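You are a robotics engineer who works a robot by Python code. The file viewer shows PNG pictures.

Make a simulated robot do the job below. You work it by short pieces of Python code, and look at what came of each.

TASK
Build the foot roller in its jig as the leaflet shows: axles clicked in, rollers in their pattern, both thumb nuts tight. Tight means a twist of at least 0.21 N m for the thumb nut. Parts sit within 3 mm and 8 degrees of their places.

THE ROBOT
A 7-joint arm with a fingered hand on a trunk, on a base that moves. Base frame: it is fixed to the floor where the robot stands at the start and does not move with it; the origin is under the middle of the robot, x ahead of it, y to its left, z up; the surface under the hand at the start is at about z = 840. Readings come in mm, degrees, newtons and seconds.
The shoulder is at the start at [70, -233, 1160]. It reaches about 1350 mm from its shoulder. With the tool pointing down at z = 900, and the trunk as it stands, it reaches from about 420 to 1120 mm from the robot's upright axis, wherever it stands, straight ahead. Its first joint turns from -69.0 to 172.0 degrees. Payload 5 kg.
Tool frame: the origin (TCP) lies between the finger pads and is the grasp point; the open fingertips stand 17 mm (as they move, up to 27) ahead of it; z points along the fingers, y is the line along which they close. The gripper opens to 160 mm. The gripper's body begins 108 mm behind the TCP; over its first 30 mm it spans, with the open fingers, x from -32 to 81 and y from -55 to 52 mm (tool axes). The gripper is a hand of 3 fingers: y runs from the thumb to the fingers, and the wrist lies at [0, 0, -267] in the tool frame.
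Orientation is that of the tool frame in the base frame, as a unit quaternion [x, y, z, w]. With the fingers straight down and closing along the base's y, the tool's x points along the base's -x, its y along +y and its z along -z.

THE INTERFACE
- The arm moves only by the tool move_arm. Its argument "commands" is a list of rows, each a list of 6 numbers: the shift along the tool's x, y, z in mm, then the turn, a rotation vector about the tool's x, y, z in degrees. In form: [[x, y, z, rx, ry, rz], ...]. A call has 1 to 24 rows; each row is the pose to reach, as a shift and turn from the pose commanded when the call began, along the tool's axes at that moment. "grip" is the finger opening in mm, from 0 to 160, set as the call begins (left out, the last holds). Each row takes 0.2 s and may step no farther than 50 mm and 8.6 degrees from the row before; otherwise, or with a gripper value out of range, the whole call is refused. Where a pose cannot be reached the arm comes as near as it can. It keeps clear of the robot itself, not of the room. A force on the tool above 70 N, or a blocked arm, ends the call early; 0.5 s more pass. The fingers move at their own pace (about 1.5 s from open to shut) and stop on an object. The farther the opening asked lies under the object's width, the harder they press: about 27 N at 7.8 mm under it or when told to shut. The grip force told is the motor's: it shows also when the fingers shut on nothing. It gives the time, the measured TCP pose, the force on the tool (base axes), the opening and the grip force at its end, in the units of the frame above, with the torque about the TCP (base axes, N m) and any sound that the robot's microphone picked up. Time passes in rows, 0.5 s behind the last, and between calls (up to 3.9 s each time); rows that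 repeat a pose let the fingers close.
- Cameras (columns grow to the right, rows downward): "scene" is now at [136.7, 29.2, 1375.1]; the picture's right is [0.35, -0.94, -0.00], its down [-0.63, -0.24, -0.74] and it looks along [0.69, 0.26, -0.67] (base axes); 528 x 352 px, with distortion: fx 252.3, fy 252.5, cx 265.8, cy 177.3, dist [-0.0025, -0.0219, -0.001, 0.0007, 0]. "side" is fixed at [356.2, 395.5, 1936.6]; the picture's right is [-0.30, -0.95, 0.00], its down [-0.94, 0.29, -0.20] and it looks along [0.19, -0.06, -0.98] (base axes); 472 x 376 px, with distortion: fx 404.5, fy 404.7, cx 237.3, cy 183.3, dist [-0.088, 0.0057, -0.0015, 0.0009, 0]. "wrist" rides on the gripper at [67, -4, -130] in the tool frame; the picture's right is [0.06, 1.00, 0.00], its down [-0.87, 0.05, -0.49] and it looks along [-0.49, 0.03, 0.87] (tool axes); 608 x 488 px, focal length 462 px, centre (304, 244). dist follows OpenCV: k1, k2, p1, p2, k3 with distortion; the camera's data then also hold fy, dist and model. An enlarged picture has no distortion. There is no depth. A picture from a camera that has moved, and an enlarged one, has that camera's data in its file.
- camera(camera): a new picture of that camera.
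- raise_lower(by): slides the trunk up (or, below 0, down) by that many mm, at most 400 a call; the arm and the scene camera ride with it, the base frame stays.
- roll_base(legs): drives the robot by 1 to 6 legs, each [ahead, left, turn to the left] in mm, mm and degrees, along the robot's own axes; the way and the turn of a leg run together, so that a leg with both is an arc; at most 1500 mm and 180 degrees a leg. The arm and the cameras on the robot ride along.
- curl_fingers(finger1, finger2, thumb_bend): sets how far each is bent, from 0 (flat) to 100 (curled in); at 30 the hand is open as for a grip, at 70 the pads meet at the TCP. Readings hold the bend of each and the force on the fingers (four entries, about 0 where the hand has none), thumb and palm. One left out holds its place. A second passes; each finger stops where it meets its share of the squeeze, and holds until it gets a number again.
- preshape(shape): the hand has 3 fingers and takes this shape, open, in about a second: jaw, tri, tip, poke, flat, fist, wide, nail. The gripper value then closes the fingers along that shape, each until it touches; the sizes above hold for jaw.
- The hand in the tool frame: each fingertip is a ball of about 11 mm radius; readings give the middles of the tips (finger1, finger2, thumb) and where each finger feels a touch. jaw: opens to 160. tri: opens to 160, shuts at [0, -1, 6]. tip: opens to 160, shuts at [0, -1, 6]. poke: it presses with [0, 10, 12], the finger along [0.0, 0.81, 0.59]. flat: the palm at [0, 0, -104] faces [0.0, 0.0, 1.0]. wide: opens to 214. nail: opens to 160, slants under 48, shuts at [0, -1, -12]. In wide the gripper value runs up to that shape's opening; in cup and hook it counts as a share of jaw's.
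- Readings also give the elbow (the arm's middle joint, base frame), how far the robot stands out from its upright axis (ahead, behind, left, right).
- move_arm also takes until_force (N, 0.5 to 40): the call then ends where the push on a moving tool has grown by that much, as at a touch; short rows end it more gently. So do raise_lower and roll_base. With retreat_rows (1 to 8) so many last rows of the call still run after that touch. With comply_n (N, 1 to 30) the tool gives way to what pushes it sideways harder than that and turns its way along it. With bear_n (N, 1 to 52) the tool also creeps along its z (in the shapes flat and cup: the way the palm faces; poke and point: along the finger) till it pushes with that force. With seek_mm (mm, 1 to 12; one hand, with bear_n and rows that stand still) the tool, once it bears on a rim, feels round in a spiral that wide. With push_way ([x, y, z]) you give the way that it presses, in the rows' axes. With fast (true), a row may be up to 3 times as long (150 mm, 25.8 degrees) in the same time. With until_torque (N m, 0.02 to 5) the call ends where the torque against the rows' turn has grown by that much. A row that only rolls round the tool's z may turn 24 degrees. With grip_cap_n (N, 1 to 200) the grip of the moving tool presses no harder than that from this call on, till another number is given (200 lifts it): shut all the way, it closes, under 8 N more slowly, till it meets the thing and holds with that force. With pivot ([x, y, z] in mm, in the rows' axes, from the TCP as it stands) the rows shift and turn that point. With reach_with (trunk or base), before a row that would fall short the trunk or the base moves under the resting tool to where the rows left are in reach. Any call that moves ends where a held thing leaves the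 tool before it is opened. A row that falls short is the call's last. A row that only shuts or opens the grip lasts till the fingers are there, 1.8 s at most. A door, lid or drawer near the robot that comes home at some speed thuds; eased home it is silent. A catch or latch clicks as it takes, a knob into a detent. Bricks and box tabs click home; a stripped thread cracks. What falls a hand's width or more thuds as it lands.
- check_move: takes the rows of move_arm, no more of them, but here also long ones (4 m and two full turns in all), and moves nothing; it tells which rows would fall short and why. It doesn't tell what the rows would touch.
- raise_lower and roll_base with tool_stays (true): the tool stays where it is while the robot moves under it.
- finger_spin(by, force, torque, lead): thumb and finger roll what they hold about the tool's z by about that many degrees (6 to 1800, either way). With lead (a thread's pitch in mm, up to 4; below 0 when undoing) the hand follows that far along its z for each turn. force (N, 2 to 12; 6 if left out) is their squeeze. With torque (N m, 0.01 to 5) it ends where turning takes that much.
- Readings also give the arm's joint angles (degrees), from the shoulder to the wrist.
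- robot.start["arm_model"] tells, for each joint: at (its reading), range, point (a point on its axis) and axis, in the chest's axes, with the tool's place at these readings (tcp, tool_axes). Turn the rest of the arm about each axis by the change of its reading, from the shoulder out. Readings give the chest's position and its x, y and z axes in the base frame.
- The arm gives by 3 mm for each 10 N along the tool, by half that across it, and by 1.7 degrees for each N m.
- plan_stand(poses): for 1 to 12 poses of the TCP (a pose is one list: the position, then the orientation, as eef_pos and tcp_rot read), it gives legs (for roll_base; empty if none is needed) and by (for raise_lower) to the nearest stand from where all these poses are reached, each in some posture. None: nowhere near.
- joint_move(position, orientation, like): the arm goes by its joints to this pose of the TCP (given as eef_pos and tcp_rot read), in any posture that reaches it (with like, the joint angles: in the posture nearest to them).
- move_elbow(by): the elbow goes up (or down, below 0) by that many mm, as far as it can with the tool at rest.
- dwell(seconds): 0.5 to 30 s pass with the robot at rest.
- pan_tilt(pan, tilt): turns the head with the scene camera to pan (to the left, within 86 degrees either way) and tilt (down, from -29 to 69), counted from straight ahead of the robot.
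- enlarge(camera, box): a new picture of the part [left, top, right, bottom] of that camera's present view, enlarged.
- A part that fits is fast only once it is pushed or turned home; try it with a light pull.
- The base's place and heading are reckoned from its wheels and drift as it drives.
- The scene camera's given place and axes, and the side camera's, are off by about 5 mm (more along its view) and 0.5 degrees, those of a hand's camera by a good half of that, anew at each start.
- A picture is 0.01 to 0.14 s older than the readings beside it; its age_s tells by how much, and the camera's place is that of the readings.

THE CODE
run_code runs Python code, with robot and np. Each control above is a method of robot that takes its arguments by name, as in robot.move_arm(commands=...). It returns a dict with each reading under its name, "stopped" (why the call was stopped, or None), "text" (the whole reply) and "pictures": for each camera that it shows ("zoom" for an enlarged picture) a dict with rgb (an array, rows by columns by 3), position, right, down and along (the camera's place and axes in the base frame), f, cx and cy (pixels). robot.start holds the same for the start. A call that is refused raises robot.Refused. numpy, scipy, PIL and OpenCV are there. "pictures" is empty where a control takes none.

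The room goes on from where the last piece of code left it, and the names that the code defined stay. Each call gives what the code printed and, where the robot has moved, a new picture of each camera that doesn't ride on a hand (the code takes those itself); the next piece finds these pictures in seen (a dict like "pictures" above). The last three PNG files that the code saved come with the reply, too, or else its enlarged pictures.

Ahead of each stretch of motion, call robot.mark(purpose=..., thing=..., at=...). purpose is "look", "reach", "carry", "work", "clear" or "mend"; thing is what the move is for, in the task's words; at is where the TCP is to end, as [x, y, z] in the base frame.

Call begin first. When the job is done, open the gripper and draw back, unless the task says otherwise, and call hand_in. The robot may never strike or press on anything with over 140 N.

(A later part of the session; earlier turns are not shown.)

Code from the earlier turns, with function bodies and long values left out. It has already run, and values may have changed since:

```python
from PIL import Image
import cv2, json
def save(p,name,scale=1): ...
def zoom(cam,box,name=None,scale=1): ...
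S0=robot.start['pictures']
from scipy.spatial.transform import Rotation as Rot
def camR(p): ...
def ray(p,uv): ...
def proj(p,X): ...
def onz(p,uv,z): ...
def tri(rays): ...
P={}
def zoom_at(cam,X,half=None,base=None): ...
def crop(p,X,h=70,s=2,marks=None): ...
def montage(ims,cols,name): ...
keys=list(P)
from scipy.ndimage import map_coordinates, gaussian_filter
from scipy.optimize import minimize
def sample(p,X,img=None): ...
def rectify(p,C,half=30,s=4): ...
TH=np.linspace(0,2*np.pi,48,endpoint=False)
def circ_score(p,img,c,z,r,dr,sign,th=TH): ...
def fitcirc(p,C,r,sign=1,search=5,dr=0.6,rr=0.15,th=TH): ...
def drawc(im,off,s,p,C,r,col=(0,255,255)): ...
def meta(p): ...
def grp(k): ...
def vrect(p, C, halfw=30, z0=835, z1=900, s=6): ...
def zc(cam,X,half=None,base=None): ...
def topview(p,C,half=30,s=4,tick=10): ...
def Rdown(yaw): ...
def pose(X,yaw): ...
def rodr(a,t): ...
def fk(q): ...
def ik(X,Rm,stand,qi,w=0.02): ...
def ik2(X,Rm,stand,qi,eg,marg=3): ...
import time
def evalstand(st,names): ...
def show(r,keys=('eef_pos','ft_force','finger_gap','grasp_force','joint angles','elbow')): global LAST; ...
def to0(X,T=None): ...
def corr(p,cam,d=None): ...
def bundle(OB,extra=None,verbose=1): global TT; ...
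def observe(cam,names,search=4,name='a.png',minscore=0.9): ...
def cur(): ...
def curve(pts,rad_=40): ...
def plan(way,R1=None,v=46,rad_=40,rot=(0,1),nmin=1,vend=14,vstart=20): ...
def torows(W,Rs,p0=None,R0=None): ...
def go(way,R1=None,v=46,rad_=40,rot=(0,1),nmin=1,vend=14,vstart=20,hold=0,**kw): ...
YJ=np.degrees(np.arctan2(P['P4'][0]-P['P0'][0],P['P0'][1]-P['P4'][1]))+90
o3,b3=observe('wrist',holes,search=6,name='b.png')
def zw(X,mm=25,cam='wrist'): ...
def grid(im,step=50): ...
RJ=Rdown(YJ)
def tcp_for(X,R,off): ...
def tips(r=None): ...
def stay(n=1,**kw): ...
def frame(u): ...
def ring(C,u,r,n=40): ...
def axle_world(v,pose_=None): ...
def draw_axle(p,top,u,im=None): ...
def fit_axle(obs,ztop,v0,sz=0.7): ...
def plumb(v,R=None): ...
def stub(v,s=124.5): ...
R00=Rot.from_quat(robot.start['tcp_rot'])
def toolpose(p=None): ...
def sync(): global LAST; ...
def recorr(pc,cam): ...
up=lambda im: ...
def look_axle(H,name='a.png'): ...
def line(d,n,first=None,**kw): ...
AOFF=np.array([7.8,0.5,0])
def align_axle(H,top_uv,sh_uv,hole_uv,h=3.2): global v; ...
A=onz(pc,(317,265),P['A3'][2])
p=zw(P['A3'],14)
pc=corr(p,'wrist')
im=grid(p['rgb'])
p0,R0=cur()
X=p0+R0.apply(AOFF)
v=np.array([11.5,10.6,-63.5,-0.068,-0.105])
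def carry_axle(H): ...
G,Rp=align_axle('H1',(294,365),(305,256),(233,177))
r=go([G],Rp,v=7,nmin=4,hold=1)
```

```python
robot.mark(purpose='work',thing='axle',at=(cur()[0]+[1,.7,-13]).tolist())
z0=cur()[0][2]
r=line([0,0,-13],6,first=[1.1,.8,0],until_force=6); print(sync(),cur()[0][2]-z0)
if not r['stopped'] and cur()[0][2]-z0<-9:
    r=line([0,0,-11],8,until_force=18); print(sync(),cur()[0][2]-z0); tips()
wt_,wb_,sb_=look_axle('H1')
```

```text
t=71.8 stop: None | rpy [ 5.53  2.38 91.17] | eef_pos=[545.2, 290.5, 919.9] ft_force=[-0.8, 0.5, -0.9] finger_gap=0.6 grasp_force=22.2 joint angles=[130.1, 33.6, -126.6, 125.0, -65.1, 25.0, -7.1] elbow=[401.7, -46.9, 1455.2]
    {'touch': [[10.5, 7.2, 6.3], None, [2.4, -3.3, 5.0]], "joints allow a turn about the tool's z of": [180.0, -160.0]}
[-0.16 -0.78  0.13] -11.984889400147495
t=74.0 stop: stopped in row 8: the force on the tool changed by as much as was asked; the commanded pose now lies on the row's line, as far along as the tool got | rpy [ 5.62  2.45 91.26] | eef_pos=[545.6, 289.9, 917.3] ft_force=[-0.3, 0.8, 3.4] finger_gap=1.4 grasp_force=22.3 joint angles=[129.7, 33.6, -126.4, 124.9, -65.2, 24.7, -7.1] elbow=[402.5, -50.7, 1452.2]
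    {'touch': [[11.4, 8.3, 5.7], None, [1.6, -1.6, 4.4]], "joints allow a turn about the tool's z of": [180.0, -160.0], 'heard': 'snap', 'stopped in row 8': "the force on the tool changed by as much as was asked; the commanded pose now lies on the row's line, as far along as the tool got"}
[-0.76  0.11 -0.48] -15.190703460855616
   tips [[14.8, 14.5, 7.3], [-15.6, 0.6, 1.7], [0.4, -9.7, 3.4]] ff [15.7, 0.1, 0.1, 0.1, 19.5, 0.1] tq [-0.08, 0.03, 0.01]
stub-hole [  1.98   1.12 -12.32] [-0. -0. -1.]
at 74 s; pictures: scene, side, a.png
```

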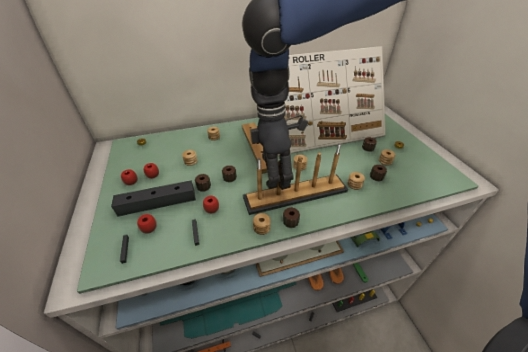

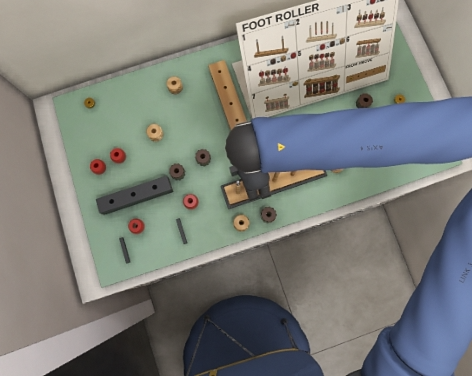

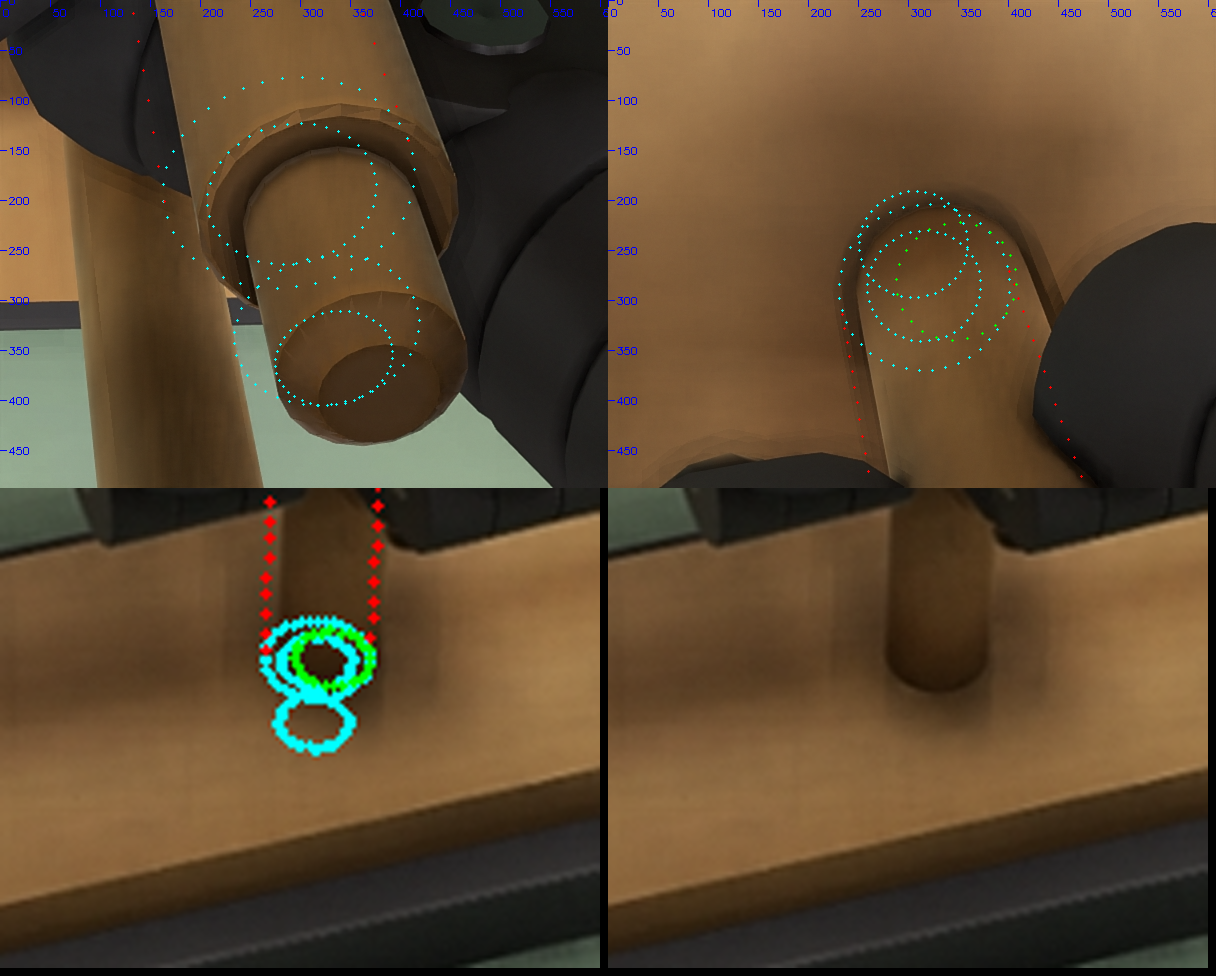

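```python
p0,R0=cur()
r=show(robot.move_arm(commands=torows([p0+[0,0,z] for z in(2,4.5,4.5,4.5)],[R0]*4))); print(sync(),cur()[0]); tips()
```

```text
t=75.0 stop: None | rpy [ 5.54  2.37 91.25] | eef_pos=[545.3, 290.0, 919.3] ft_force=[-0.3, 0.5, -1.3] finger_gap=1.5 grasp_force=22.2 joint angles=[129.9, 33.8, -126.3, 125.0, -65.3, 24.9, -7.2] elbow=[400.2, -50.5, 1452.6]
    {'mean force': [-0.48, 1.61, -1.68], 'touch': [[11.9, 7.8, 5.5], None, [2.9, -1.9, 3.3]], "joints allow a turn about the tool's z of": [180.0, -160.0]}
[-0.62 -0.97  1.16] [544.68 289.03 920.46]
   tips [[15.2, 14.0, 6.0], [-15.6, 0.6, 1.7], [0.4, -9.7, 3.4]] ff [16.4, 0.1, 0.1, 0.0, 20.8, 0.0] tq [0.01, 0.01, 0.0]
at 75 s; pictures: scene, side
```

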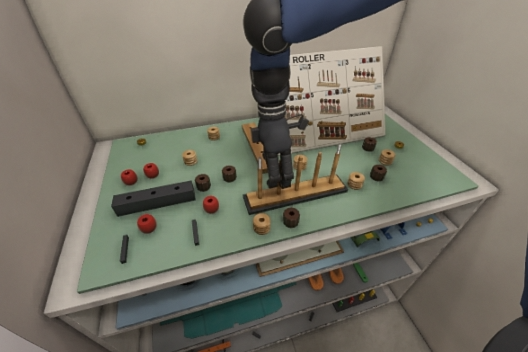

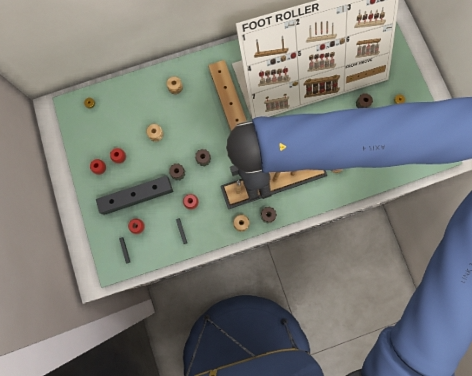

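```python
def tool_pt(p,uv,xplane):
    p0,R0=toolpose(p); o,d=ray(corr(p,'wrist'),uv); o=R0.inv().apply(o-p0); d=R0.inv().apply(d); return o+d*(xplane-o[0])/d[0]
for nm,uv,xp in[('f distal',(735,275),26),('f mid',(897,380),27),('t distal',(203,323),12),('t mid',(-5,408),15)]: print(nm,tool_pt(b3,np.array(uv)/1.5,xp))
scn=corr(S0['scene'],'scene'); im=S0['scene']['rgb'].astype(np.uint8)[40:100,215:335]; im=cv2.resize(im,None,fx=9,fy=9,interpolation=cv2.INTER_CUBIC)
for t in robot.start['fingertips']:
    X=np.array(robot.start['eef_pos'])+R00.apply(t); uv=proj(scn,X); d=(X-scn['position'])@scn['along']
    cv2.circle(im,(int((uv[0]-215)*9),int((uv[1]-40)*9)),int(11*scn['f']/d*9),(0,255,0),1)
Image.fromarray(im).save('a.png')
C,r_,s=fitcirc(corr(zw(P['R2'],20,'scene'),'scene'),P['R2'],6.5,1,search=12); print('R2',C,r_,s); P['R2']=C
```

```text
f distal [ 26.    53.41 -12.26]
f mid [ 27.    61.67 -51.77]
t distal [ 12.   -45.87 -16.05]
t mid [ 15.   -63.25 -51.72]
R2 [529.93 618.55 885.55] 6.404999259492731 1.2562279854041518
at 75 s; pictures: a.png
```

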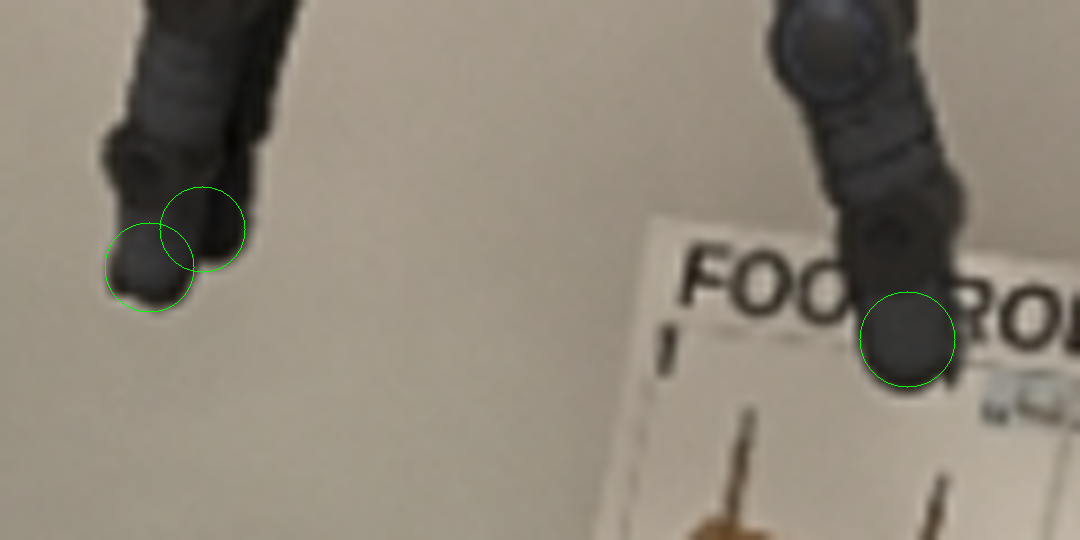

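```python
ZH=P['H1'][2]; ZM=ZH-18; ZP=P['P0'][2]; ZA_=ZH+114.5; RH=34.
P['R2'][2]=P['R1'][2]; P['R2'],_,_=fitcirc(corr(zw(P['R2'],20,'scene'),'scene'),P['R2'],6.5,1,search=4)
SLOT=['P0','H1','H2','H3','P4']; ZT={'P0':ZP,'P4':ZP,'H1':ZA_,'H2':ZA_,'H3':ZA_}
STACK={s:[] for s in SLOT}; LOOSE=[k for k in keys if k[0] in 'LDRN']; RAIL_ON=False
def hand_spheres(gap):
    a=gap/2+11; S=[]
    for x,sg,r_ in((15,1,10.5),(-15,1,10.5),(0,-1,12)):
        J=[(a,6.5,r_),(a+19-.12*(gap-50),-13,13),(62+.17*(gap-50),-52,15),(36,-104,15)]
        for (y0,z0,r0),(y1,z1,r1) in zip(J[:-1],J[1:]):
            for t in np.linspace(0,1,5): S.append([x,sg*(y0+(y1-y0)*t),z0+(z1-z0)*t,r0+(r1-r0)*t])
    for x in(-22,0,22):
        for y in(-42,-21,0,21,42):
            for z in(-117,-150): S.append([x,y,z,14])
    for x in(58,74):
        for y in(-12,4):
            for z in(-118,-140): S.append([x,y,z,11])
    S+=[[42,-4,-135,8],[-48,0,-152,15],[-48,0,-185,15],[0,0,-200,50],[0,0,-267,65]]
    return np.array(S,float)
def d_cyl(X,c,r_,z0,z1):
    dr=np.linalg.norm(X[:,:2]-c[:2],axis=1)-r_; dz=np.maximum(z0-X[:,2],X[:,2]-z1)
    return np.where((dr>0)&(dz>0),np.hypot(dr,dz),np.maximum(dr,dz))
def d_box(X,c,h,R):
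    q=np.abs(R.inv().apply(X-c))-h; return np.linalg.norm(np.maximum(q,0),axis=1)+np.minimum(q.max(1),0)
RZ=Rot.from_euler('z',YJ-90,degrees=True)
def obstacles(skip=()):
    O={}
    for k in LOOSE:
        if k not in skip: O[k]=lambda X,k=k:d_cyl(X,P[k],21 if k[0]!='N' else 15,ZM,ZM+(RH if k[0]!='N' else 12))
    for s in SLOT:
        if s in skip: continue
        O[s]=lambda X,s=s:d_cyl(X,P[s],6,ZH,ZT[s])
        if STACK[s]: O[s+'st']=lambda X,s=s:d_cyl(X,P[s],21,ZH,ZH+RH*len(STACK[s]))
    O['jig']=lambda X:d_box(X,np.r_[P['H2'][:2],ZM],np.array([34,145,11]),RZ)
    O['base']=lambda X:d_box(X,np.r_[P['H2'][:2],ZM],np.array([25,136,18]),RZ)
    O['rack']=lambda X:d_box(X,np.r_[P['A2'][:2],ZM],np.array([21,101,41]),RZ)
    if 'rail' not in skip: O['rail']=lambda X:d_box(X,np.r_[P['T2'][:2],ZM] if not RAIL_ON else np.r_[P['H2'][:2],ZH+113],np.array([136,25,18]) if not RAIL_ON else np.array([25,136,9]),RZ)
    O['leaf']=lambda X:d_box(X,np.array([801,25,986.]),np.array([4,214,155]),RZ*Rot.from_euler('y',30,degrees=True))
    O['leaffoot']=lambda X:d_box(X,np.array([820,25,ZM]),np.array([95,214,6]),RZ)
    for i,c in enumerate(([485,508],[481,667])): O['strip%d'%i]=lambda X,c=c:d_box(X,np.r_[c,ZM],np.array([36,6,11]),RZ)
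    O['walls']=lambda X:np.minimum.reduce([822+.026*(X[:,0]-380)-X[:,1],992+.026*(830-X[:,1])-X[:,0],X[:,1]+372-.026*(X[:,0]-400)])
    return O
def clear(W,Rs,gap,skip=(),held=None):
    S=hand_spheres(gap)
    if held is not None: S=np.vstack([S,held])
    X=np.vstack([w+R.apply(S[:,:3]) for w,R in zip(W,Rs)]); rr=np.tile(S[:,3],len(W))
    d={k:float((f(X)-rr).min()) for k,f in obstacles(skip).items()}
    return sorted(((round(x,1),k) for k,x in d.items()))[:3]
GZ={'L':ZM+RH-11+7,'D':ZM+RH-11+7,'R':ZM+17+7}
ORDER=[('L1','P0'),('D1','H1'),('R1','H2'),('D2','H3'),('L2','P4'),('R2','P0'),('L4','H1'),('D5','H2'),('L3','H3'),('R3','P4'),('L6','P0'),('D4','H1'),('R4','H2'),('D3','H3'),('L5','P4')]
L0=list(LOOSE)
for k,s in ORDER:
    out=[]
    for yw in range(0,181,15):
        R=Rdown(yw); G=tcp_for([P[k][0],P[k][1],GZ[k[0]]],R,[0,1.3,0]); W=[G+[0,0,z] for z in range(0,130,10)]
        c=clear(W,[R]*len(W),58,skip=(k,)); out.append('%d:%.0f%s'%(yw,c[0][0],c[0][1]))
    print(k,' '.join(out)); LOOSE.remove(k); STACK[s].append(k)
LOOSE=L0; STACK={s:[] for s in SLOT}
```

```text
L1 0:-9D1 15:-6D1 30:6D1 45:11jig 60:6jig 75:-1P0 90:2jig 105:3jig 120:5jig 135:5D1 150:-6D1 165:-8D1 180:-5D1
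D1 0:26jig 15:30jig 30:21jig 45:13jig 60:7jig 75:4jig 90:-1H1 105:3H1 120:7jig 135:8P0st 150:12H2 165:7H1 180:6H1
R1 0:7strip0 15:2strip0 30:5strip0 45:5strip0 60:2strip0 75:7strip0 90:-1D4 105:-1D4 120:-4rack 135:-14rack 150:-2rack 165:12rack 180:20strip0
D2 0:-3L2 15:-2L2 30:-3L2 45:2L3 60:9L3 75:22L3 90:37L3 105:50L3 120:46L2 135:34L2 150:20L2 165:6L2 180:-3L2
L2 0:-8P4 15:-5base 30:-5base 45:-3base 60:3jig 75:9jig 90:17jig 105:15jig 120:6jig 135:1jig 150:-3base 165:-8P4 180:-6base
R2 0:-3strip1 15:1strip1 30:-0strip1 45:-2strip1 60:-4rack 75:-11rack 90:-13rack 105:-11rack 120:-6rack 135:3rack 150:15rack 165:14strip1 180:4strip1
L4 0:17rail 15:16rail 30:19rail 45:27leaf 60:18leaf 75:13leaf 90:11leaf 105:12leaf 120:17leaf 135:25P4st 150:21rail 165:16rail 180:15rail
D5 0:-6D4 15:-3D4 30:-6D4 45:-0D4 60:11D4 75:24D4 90:31jig 105:34jig 120:31jig 135:35D4 150:21D4 165:7D4 180:-3D4
L3 0:36D3 15:37N1 30:33N1 45:32D3 60:18D3 75:5D3 90:-5D3 105:-7D3 120:-0D3 135:13D3 150:27D3 165:39D3 180:38N1
R3 0:-18R4 15:-14R4 30:-18R4 45:-14R4 60:-1R4 75:10R4 90:21R4 105:29rack 120:31R4 135:20R4 150:9R4 165:-5R4 180:-16R4
L6 0:90R4 15:77L5 30:66L5 45:59L5 60:50D4 75:42D4 90:39D4 105:41D4 120:39D4 135:43D4 150:53D4 165:66D4 180:78L5
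D4 0:-20rack 15:-23rack 30:-20rack 45:-24rack 60:-20rack 75:-14rack 90:-1rack 105:10rack 120:21rack 135:24rack 150:15rack 165:5rack 180:-6rack
R4 0:67rack 15:55rack 30:40rack 45:27rack 60:20rack 75:17rack 90:19rack 105:17rack 120:19rack 135:24rack 150:34rack 165:46rack 180:60rack
D3 0:22leaf 15:25leaf 30:17leaf 45:7leaf 60:-1leaf 75:-7leaf 90:-9leaf 105:-7leaf 120:-2leaf 135:5leaf 150:15leaf 165:24leaf 180:23leaf
L5 0:44rail 15:45rail 30:47walls 45:47walls 60:43walls 75:36walls 90:33walls 105:35walls 120:41walls 135:41walls 150:32walls 165:27walls 180:28walls
at 75 s; pictures: 405_zoom.png
```

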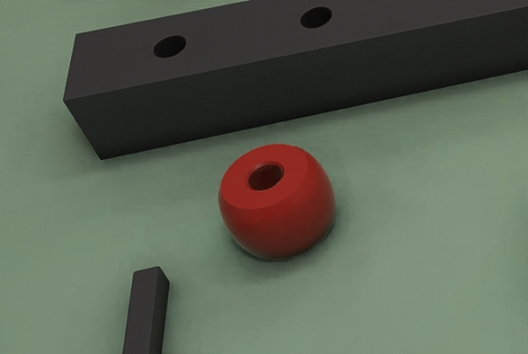

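```python
za=corr(zoom('scene',[440,160,528,240]),'scene'); zb=corr(zoom('scene',[355,90,435,140]),'scene'); zc_=corr(zoom('scene',[375,255,455,330]),'scene')
montage([grid(p['rgb']) for p in(za,zb,zc_)],2,'a.png')
sd=corr(S0['side'],'side'); sc=corr(S0['scene'],'scene')
print(onz(sd,np.array([960,515])/2.5,0),onz(sd,np.array([1030,690])/2.5,0))
im=cv2.resize(S0['side']['rgb'].astype(np.uint8)[40:300,350:472],None,fx=4,fy=4,interpolation=cv2.INTER_CUBIC); Image.fromarray(grid(im)).save('b.png')
```

```text
[ 409.07 -375.53    0.  ] [  51.52 -386.09   -0.  ]
at 75 s; pictures: a.png, b.png
```

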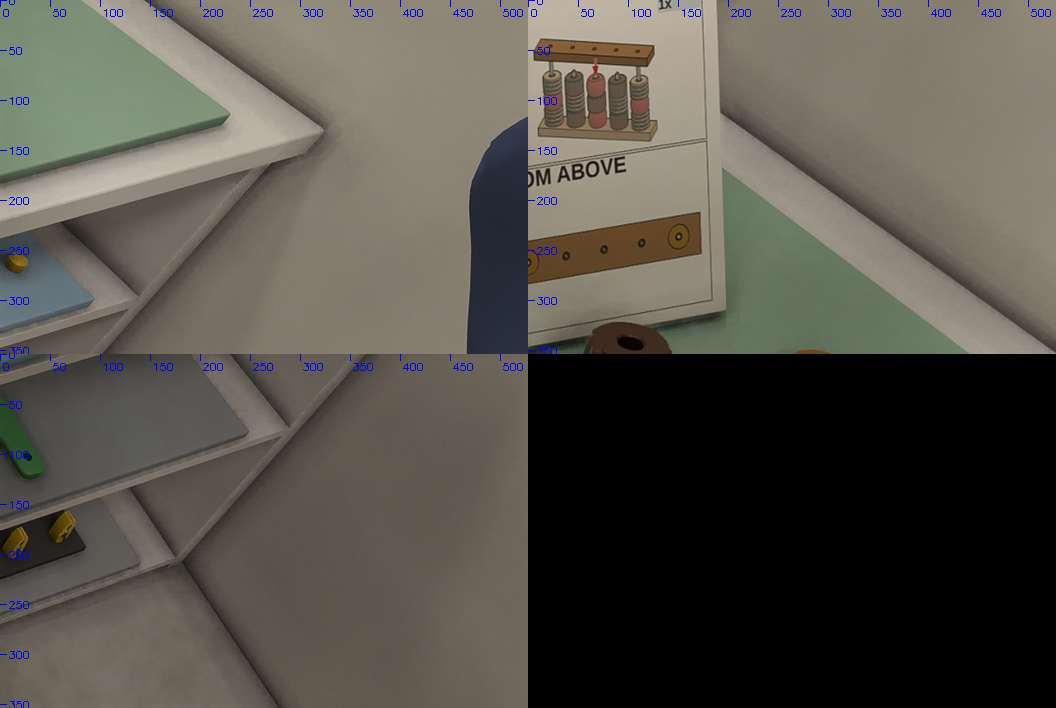

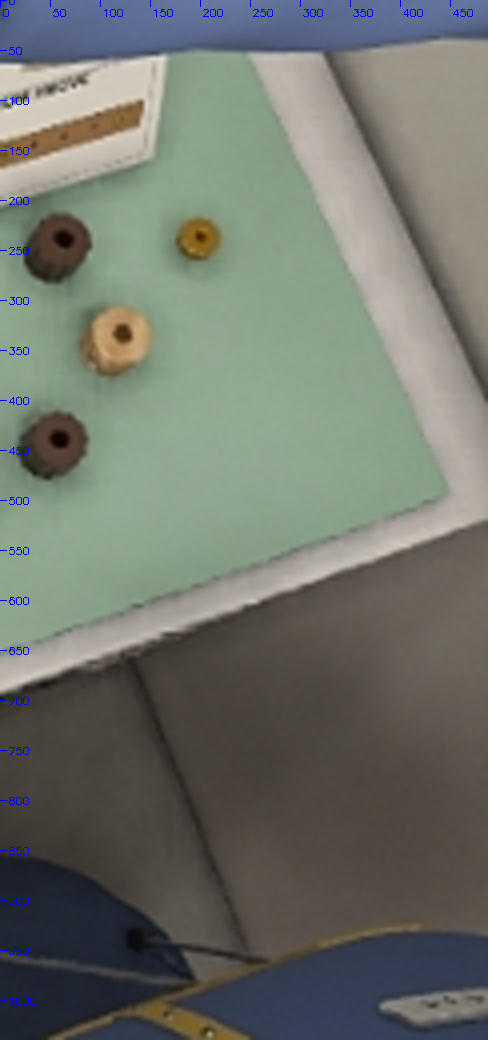

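```python
print(onz(zc_,(183,207),0),onz(zc_,(280,353),0))
def clear_rows(W,Rs,gap,skip=(),held=None):
    S=hand_spheres(gap)
    if held is not None: S=np.vstack([S,held])
    X=np.vstack([w+R.apply(S[:,:3]) for w,R in zip(W,Rs)]); rr=np.tile(S[:,3],len(W))
    return np.min([(f(X)-rr).reshape(len(W),-1).min(1) for k,f in obstacles(skip).items()],axis=0)
def route(G,R1,gap,skip=(),held=None,margin=16,up_min=25,down_min=25):
    p0,R0=cur(); best=None; rv=(R0.inv()*R1).as_rotvec()
    c0,c1=clear_rows([p0,G],[R0,R1],gap,skip,held); cands=[]
    for z1 in np.arange(p0[2]+up_min,1141,15):
        for z2 in np.arange(G[2]+down_min,1141,15):
            for rd in(70,35):
                way=[np.r_[p0[:2],z1],np.r_[G[:2],z2],G]; rads=[min(rd,z1-p0[2]-up_min*.4),min(rd,z2-G[2]-down_min*.4)]
                C,s=curve([p0]+way,rads); cands.append((s[-1]+(15 if rd==35 else 0),way,rads,C,s))
    cands.sort(key=lambda c:c[0])
    for _,way,rads,C,s in cands:
        L=s[-1]; f=np.linspace(0,1,int(L/12)+2); W=np.c_[[np.interp(f*L,s,C[:,j]) for j in range(3)]].T
        h0=np.linalg.norm(W[:,:2]-p0[:2],axis=1); h1=np.linalg.norm(W[:,:2]-G[:2],axis=1)
        a=max(0,f[np.argmax(h0>2)]-.03); b=min(1,f[len(f)-1-np.argmax(h1[::-1]>2)]+.03)
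        Rs=[R0*Rot.from_rotvec(rv*x) for x in np.clip((f-a)/(b-a),0,1)]
        thr=np.minimum.reduce([np.full(len(W),float(margin)),min(c0,6)-1.5+.8*h0,min(c1,6)-1.5+.8*h1])
        if np.all(clear_rows(W[::3],Rs[::3],gap,skip,held)>=thr[::3]) and np.all(clear_rows(W,Rs,gap,skip,held)>=thr):
            print('route',[np.round(w).tolist() for w in way],np.round(rads),'ends',round(c0),round(c1)); return dict(way=way,R1=R1,rad_=rads,rot=(a,b))
    raise RuntimeError('no route %s %s'%(c0,c1))
ROFF=np.array([0,1.3,0])
def release(gap,thing,d=(0,0,0)):
    robot.mark(purpose='clear',thing=thing,at=cur()[0].tolist())
    r=line(d,1,grip=gap); sync(); return r
NAME={'L':'light roller','D':'dark roller','R':'red roller','N':'thumb nut'}
def reach(k,yaw,gap=58,gap0=None,dry=False,dz=0):
    R=Rdown(yaw); G=tcp_for([P[k][0],P[k][1],GZ[k[0]]+dz],R,ROFF)
    rt=route(G,R,gap,down_min=50)
    if dry: return rt
    robot.mark(purpose='reach',thing=NAME[k[0]],at=G.tolist())
    r=go(**rt,vend=9,grip=gap); sync(); print('off',cur()[0]-G); return r
r=release(28,'axle',(0,0,-1.2))
t0=time.time(); r=reach('L1',47); print(time.time()-t0)
save(robot.camera(camera='wrist')['pictures']['wrist'],'c.png',1.5); save(zoom('scene',[215,150,345,250]),'a.png',2)
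```

```text
[ 420.41 -372.81    0.  ] [ 264.72 -376.37    0.  ]
t=75.7 stop: None | rpy [ 5.46  2.45 91.33] | eef_pos=[545.2, 290.4, 918.5] ft_force=[-0.3, 0.7, 0.2] finger_gap=4.3 grasp_force=0.0 joint angles=[129.8, 33.8, -126.3, 125.1, -65.3, 24.8, -7.1] elbow=[402.2, -52.1, 1454.1]
    {'touch': [[9.9, 8.1, 6.7], None, [1.2, -3.8, 4.4]], "joints allow a turn about the tool's z of": [180.0, -160.0]}
route [[544.0, 289.0, 1034.0], [458.0, 349.0, 1036.0], [458.0, 349.0, 881.0]] [70 70] ends 19 8
t=78.9 stop: None | rpy [-0.15 -0.06 47.03] | eef_pos=[458.3, 350.4, 881.6] ft_force=[0.2, -0.1, -1.2] finger_gap=58.6 grasp_force=0.1 joint angles=[125.4, 32.0, -119.8, 138.7, -62.2, 12.5, 54.4] elbow=[431.4, -34.0, 1429.7]
    {"joints allow a turn about the tool's z of": [110.0, -220.0]}
off [-0.5   0.71  0.09]
5.271367073059082
at 79 s; pictures: scene, side, c.png, a.png
```

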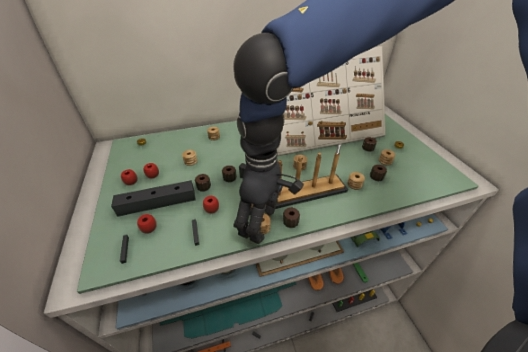

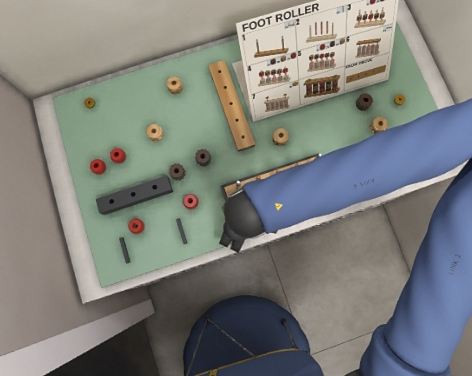

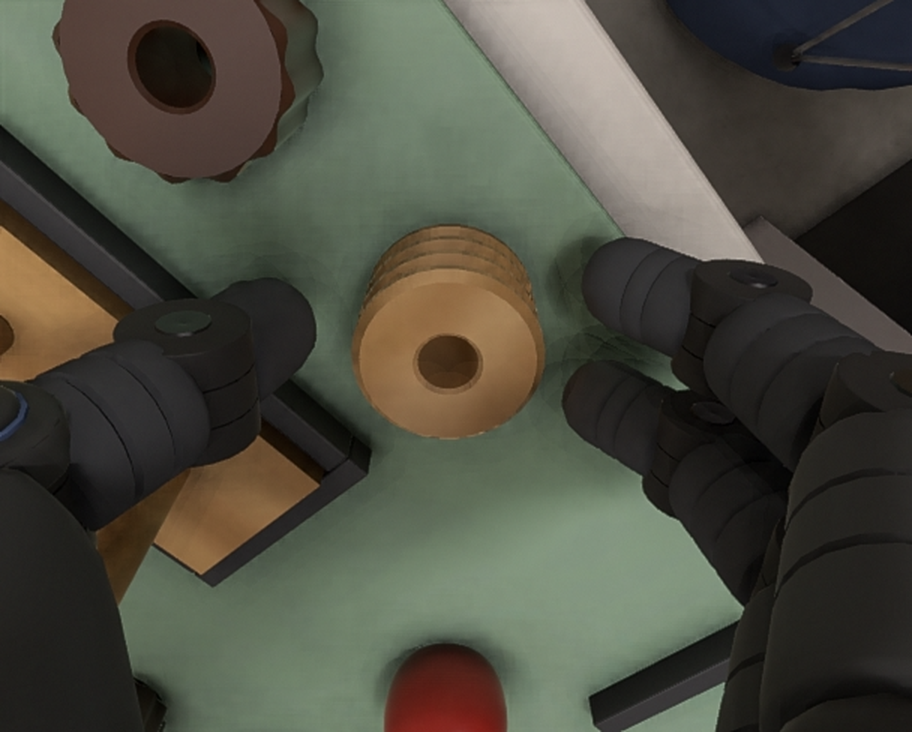

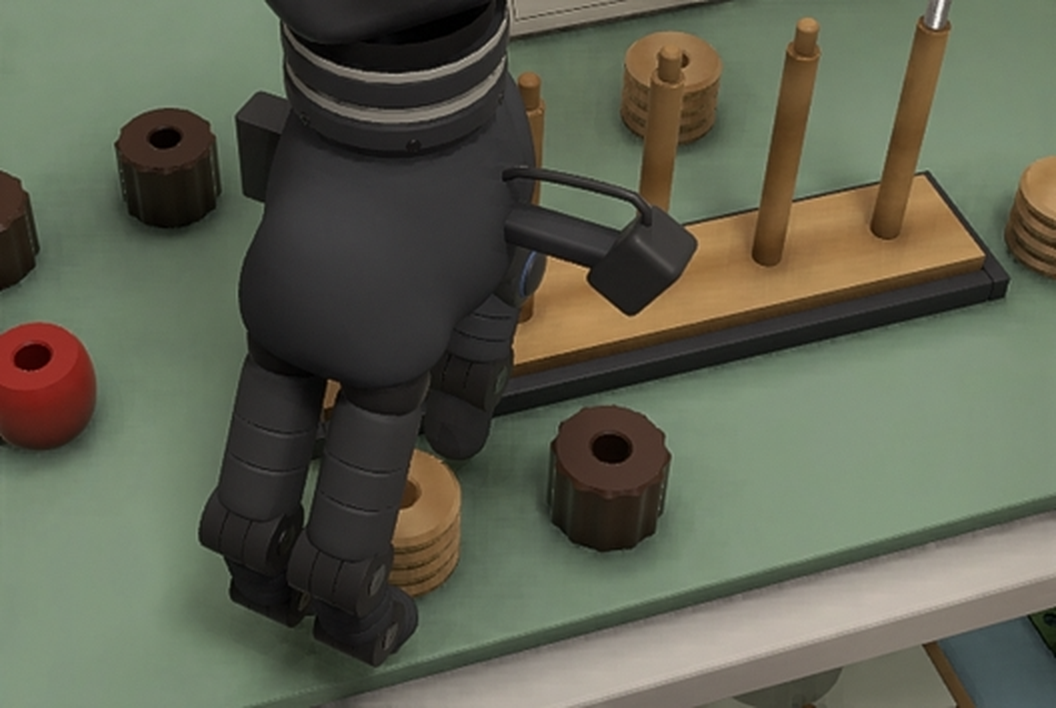

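```python
HELD=None
def roller_in_hand(k,ztop):
    # top centre in the tool frame, at the tool height ztop
    p0,R0=cur(); X=p0+R0.apply([0,1.3,ztop]); p=corr(zw(X+[0,0,-10],38),'wrist')
    C,r_,s=fitcirc(p,X-[0,0,.6],6.5,1,search=5,dr=.5); C=C+[0,0,.6]
    return R0.inv().apply(C-p0),p,C,s
def draw_roller(p,C,k,u=np.array([0,0,-1.])):
    im=p['rgb'].astype(np.uint8).copy()
    prof={'L':[(0,7.5),(2.2,21),(31.8,21),(34,18.7)],'D':[(0,7.5),(1.5,21),(32.5,21)],'R':[(0,7.5),(0,16),(17,21),(34,16)]}[k[0]]
    for s,r_ in prof:
        for q in proj(p,ring(C+u*s,u,r_,48)): cv2.circle(im,(int(q[0]),int(q[1])),1,(0,255,255),-1)
    return im
def grasp(k,cap=9):
    global HELD
    r=stay(1,grip=30,grip_cap_n=cap); sync(); tips()
    ztop=cur()[0][2]-(ZM+RH); t,p,C,s=roller_in_hand(k,ztop); print('in hand',t,round(s,2))
    HELD=dict(k=k,top=t,im0=draw_roller(p,C,k)); LOOSE.remove(k); return r
def held_spheres(t):
    S=[[t[0],t[1],t[2]+17,21]]
    for a in np.linspace(0,2*np.pi,8,endpoint=False): S+=[[t[0]+17*np.cos(a),t[1]+17*np.sin(a),t[2]+30,4]]
    return np.array(S)
def carry(s,h=8):
    t=HELD['top']; G=tcp_for([P[s][0],P[s][1],ZT[s]+h],RJ,t+[0,0,RH])
    robot.mark(purpose='carry',thing=NAME[HELD['k'][0]],at=G.tolist())
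    rt=route(G,RJ,38,held=held_spheres(t),up_min=45,down_min=15)
    r=go(**rt,vend=10,vstart=14); d=sync(); print('off',cur()[0]-G,d); return r
def check(s,name='a.png'):
    k=HELD['k']; t,p,C,sc_=roller_in_hand(k,HELD['top'][2]); p0,R0=cur(); u=R0.apply([0,0,1]); B=C+u*RH
    print('in hand',t,round(sc_,2),'bottom-tip',B-np.r_[P[s][:2],ZT[s]])
    ps=corr(zw(np.r_[P[s][:2],ZT[s]+10],20,'scene'),'scene'); im=draw_roller(ps,C,k,u); drawc(im,(0,0),1,ps,np.r_[P[s][:2],ZT[s]],2.5,(0,255,0))
    up=lambda im: cv2.resize(im[40:284,112:416].astype(np.uint8),(608,488),interpolation=cv2.INTER_CUBIC)
    b=robot.camera(camera='wrist')['pictures']['wrist']; bc=corr(b,'wrist'); imw=b['rgb'].astype(np.uint8).copy()
    for q in SLOT:
        if q!=s: drawc(imw,(0,0),1,bc,np.r_[P[q][:2],ZT[q]],2.5,(0,255,0))
    montage([HELD['im0'],draw_roller(p,C,k,u),up(im),imw],2,name); HELD['now']=t; return B
r=grasp('L1')
if all(r['touch']):
    r=carry('P0'); tips(); B=check('P0')
```

```text
t=80.4 stop: None | rpy [-0.05 -0.11 47.03] | eef_pos=[457.9, 349.1, 881.3] ft_force=[1.1, -0.2, 0.9] finger_gap=33.1 grasp_force=9.2 joint angles=[125.4, 32.0, -119.7, 138.7, -62.2, 12.5, 54.4] elbow=[428.5, -33.0, 1428.8]
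    {'mean force': [-0.18, -0.05, 0.05], 'touch': [[10.6, 19.0, 6.0], [-10.7, 20.4, 5.8], [-0.3, -17.2, 4.3]], "joints allow a turn about the tool's z of": [110.0, -220.0]}
   tips [[14.6, 25.4, 6.6], [-14.8, 25.8, 6.5], [0.0, -27.4, 3.6]] ff [3.4, 3.4, 0.1, 0.1, 6.8, 0.0] tq [-0.02, 0.01, -0.02]
in hand [ 0.38  2.04 -4.14] 1.23
route [[457.0, 349.0, 1031.0], [541.0, 333.0, 1055.0], [541.0, 333.0, 1040.0]] [70.  9.] ends 16 4
t=83.9 stop: None | rpy [-0.08 -0.08 91.13] | eef_pos=[542.2, 334.3, 1039.6] ft_force=[-1.0, 0.1, 0.4] finger_gap=32.6 grasp_force=8.4 joint angles=[138.7, 33.4, -119.5, 125.3, -66.8, 31.8, -3.5] elbow=[351.5, -42.2, 1513.2]
    {'touch': [[10.4, 19.6, 6.3], [-9.6, 19.0, 6.1], [0.1, -18.3, 4.0]], "joints allow a turn about the tool's z of": [170.0, -170.0]}
off [1.64 0.11 1.45] [ 0.9  -0.97  2.12]
   tips [[14.6, 25.4, 6.6], [-14.8, 25.8, 6.5], [0.1, -26.9, 4.6]] ff [3.7, 3.8, 0.0, 0.0, 7.3, 0.0] tq [-0.03, -0.02, -0.01]
in hand [ 0.62  2.26 -4.14] 1.35 bottom-tip [ 1.42 -0.07  9.45]
at 84 s; pictures: scene, side, a.png
```

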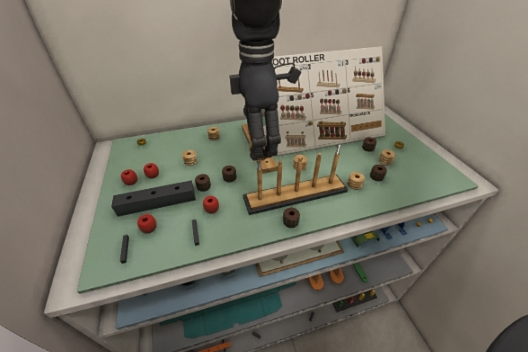

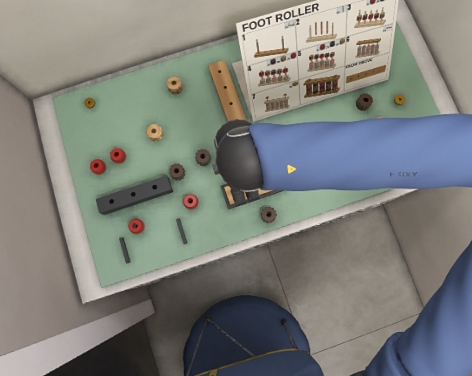

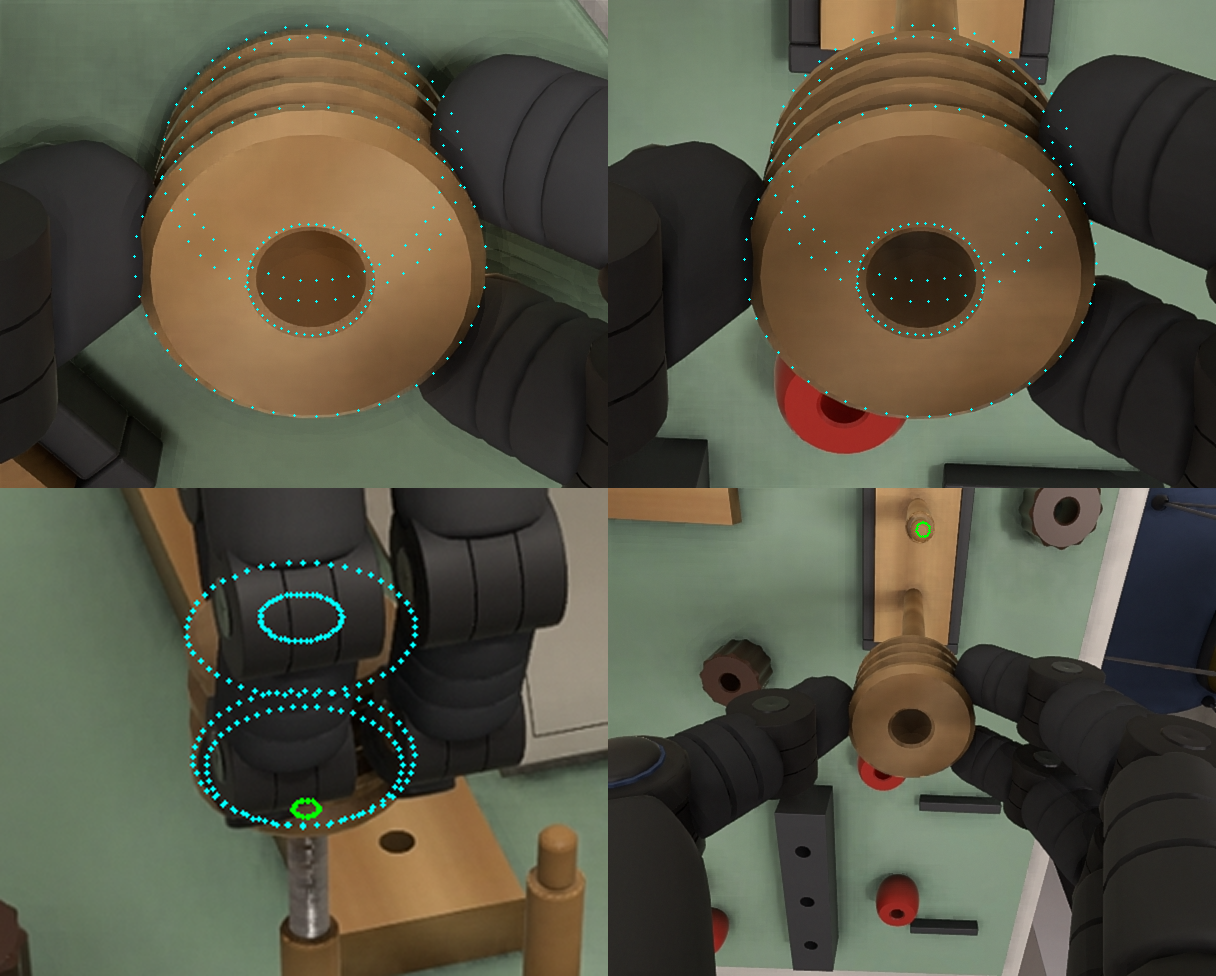

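```python
def fit_tip(q,cam='wrist',search=3):
    X=np.r_[P[q][:2],ZT[q]]; p=corr(zw(X-[0,0,5],16,cam),cam)
    img=np.log(gaussian_filter(p['rgb'].astype(float),(1.2,1.2,0))+12)
    o=np.array(p['position']); a0=np.arctan2(*(o-X)[1::-1]); half=a0+np.linspace(-1.7,1.7,24); far=a0+np.pi+np.linspace(-1.7,1.7,24)
    Cs=[(0,2.5,TH),(1.6,4,TH),(12.6,6,half),(12,4,half)] if q[0]=='H' else [(0,3,TH),(1,4,TH),(30.6,6,half)]
    def sc_(c): return np.mean([circ_score(p,img,c,X[2]-s,r_,.3,0,th) for s,r_,th in Cs])
    g=np.arange(-search,search+.01,.4); best=max((sc_((X[0]+a,X[1]+b)),a,b) for a in g for b in g)
    x0=X[:2]+best[1:]; o_=minimize(lambda c:-sc_(c),x0,method='Nelder-Mead',options=dict(initial_simplex=np.vstack([x0,x0+np.eye(2)*.25]),xatol=.02))
    C=np.r_[o_.x,X[2]]; im=p['rgb'].astype(np.uint8).copy()
    for s,r_,_ in Cs: drawc(im,(0,0),1,p,C-[0,0,s],r_)
    return C-X,-o_.fun,im
d,s_,im=fit_tip('H1'); print(d,s_); ims=[im]
for q in ('H1','H2','H3','P4'):
    d2,s2,im2=fit_tip(q,'scene',2); print(q,d2,s2); ims.append(im2[100:260,180:350])
montage([ims[0],cv2.resize(np.vstack([np.hstack(ims[1:3]),np.hstack(ims[3:5])]),(608,488))],2,'a.png')
```

```text
[0.89 0.92 0.  ] 0.4835165838703158
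H1 [ 1.25 -0.54  0.  ] 0.38538343944923825
H2 [ 1.43 -0.58  0.  ] 0.3466649119470732
H3 [ 1.33 -0.91  0.  ] 0.3712312217793648
P4 [-0.02  0.08  0.  ] 0.32548202692888345
at 84 s; pictures: a.png
```

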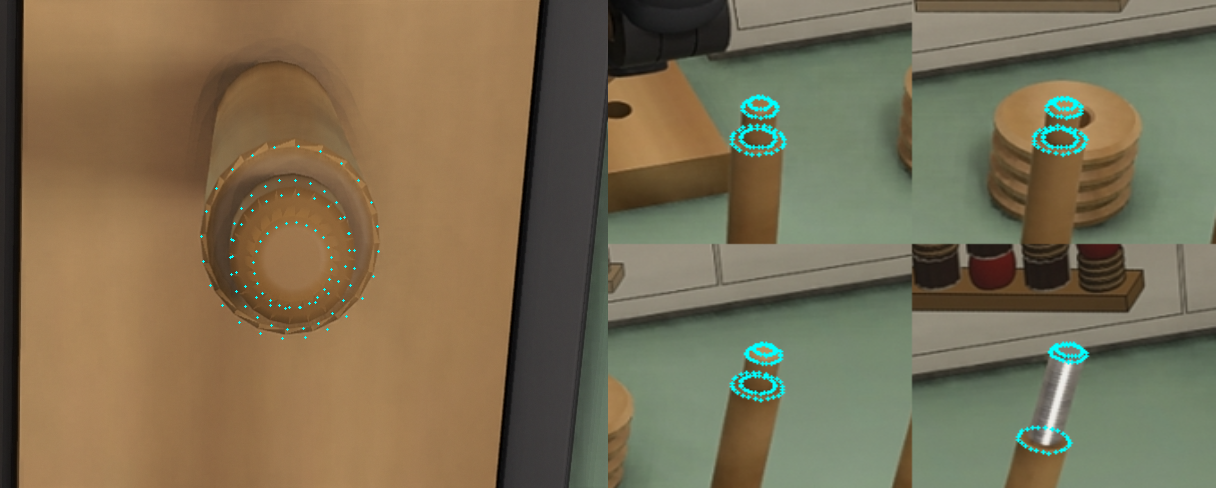

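```python
for q in('H1','H2','H3'): ZT[q]=ZH+115.5
def thread(s,err,B):
    k=HELD['k']; t=HELD['now']; p0,R0=cur(); h=B[2]-ZT[s]
    seat=ZH+RH*len(STACK[s])+RH+t[2]
    zmin=max(ZT[s]-97,(ZP-101 if s=='H3' else 0)); zrel=max(seat+2,zmin)
    robot.mark(purpose='carry',thing=NAME[k[0]],at=[p0[0]-err[0],p0[1]-err[1],zrel])
    d1=min(h+(36 if s[0]=='P' else 18),p0[2]-zrel); n=int(np.ceil(d1/5))
    W=[p0+[-err[0],-err[1],-d1*(i+1)/n] for i in range(n)]; W[0]=W[0]+[err[0]*.3,err[1]*.3,0]
    r=show(robot.move_arm(commands=torows(W,[R0]*n),until_force=3.5),keys=('eef_pos','ft_force','finger_gap'))
    if r['stopped']: sync(); return False
    rest=W[-1][2]-zrel
    if rest>1:
        # keep the commanded x, y; only go down
        n=max(2,int(np.ceil(rest/17))); f=np.sin(np.linspace(0,np.pi/2,n+1)[1:])**1.3
        r=show(robot.move_arm(commands=[list(np.r_[R0.inv().apply([0,0,-rest*x]),0,0,0]) for x in f]),keys=('eef_pos','ft_force','finger_gap'))
    sync(); print('seat',round(seat,1),'at',cur()[0])
    return not r['stopped'] and abs(r['ft_force'][2])<4
def put(s):
    global HELD
    robot.mark(purpose='clear',thing=NAME[HELD['k'][0]],at=cur()[0].tolist())
    r=show(robot.move_arm(commands=[[0]*6],grip=56),keys=('ft_force','finger_gap')); sync(); STACK[s].append(HELD['k']); HELD=None
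err=(B-np.r_[P['P0'][:2],0]-d)[:2]; print(err)
ok=thread('P0',err,B); print(ok); tips()
save(robot.camera(camera='wrist')['pictures']['wrist'],'c.png',1.5); save(zoom('scene',[215,130,345,230]),'a.png',2)
```

```text
[ 0.52 -0.98]
t=86.2 stop: None | rpy [-0.   -0.16 91.13] | eef_pos=[542.4, 333.5, 995.2] ft_force=[0.3, 0.8, -0.7] finger_gap=32.6
    {'touch': [[10.1, 18.6, 5.5], [-9.9, 19.3, 5.7], [0.5, -18.1, 4.4]], "joints allow a turn about the tool's z of": [170.0, -170.0]}
t=87.7 stop: None | rpy [-0.   -0.16 91.13] | eef_pos=[542.3, 332.3, 902.7] ft_force=[-0.7, 0.8, -0.3] finger_gap=32.5
    {'touch': [[10.4, 19.2, 5.9], [-9.9, 20.0, 6.5], [0.3, -18.2, 3.5]], "joints allow a turn about the tool's z of": [170.0, -170.0]}
seat 898.7 at [540.31 331.91 903.31]
True
   tips [[14.6, 25.4, 6.6], [-14.8, 25.8, 6.5], [0.1, -26.9, 4.6]] ff [3.8, 4.1, 0.1, 0.0, 7.1, 0.0] tq [-0.01, 0.01, -0.01]
at 88 s; pictures: scene, side, c.png, a.png
```

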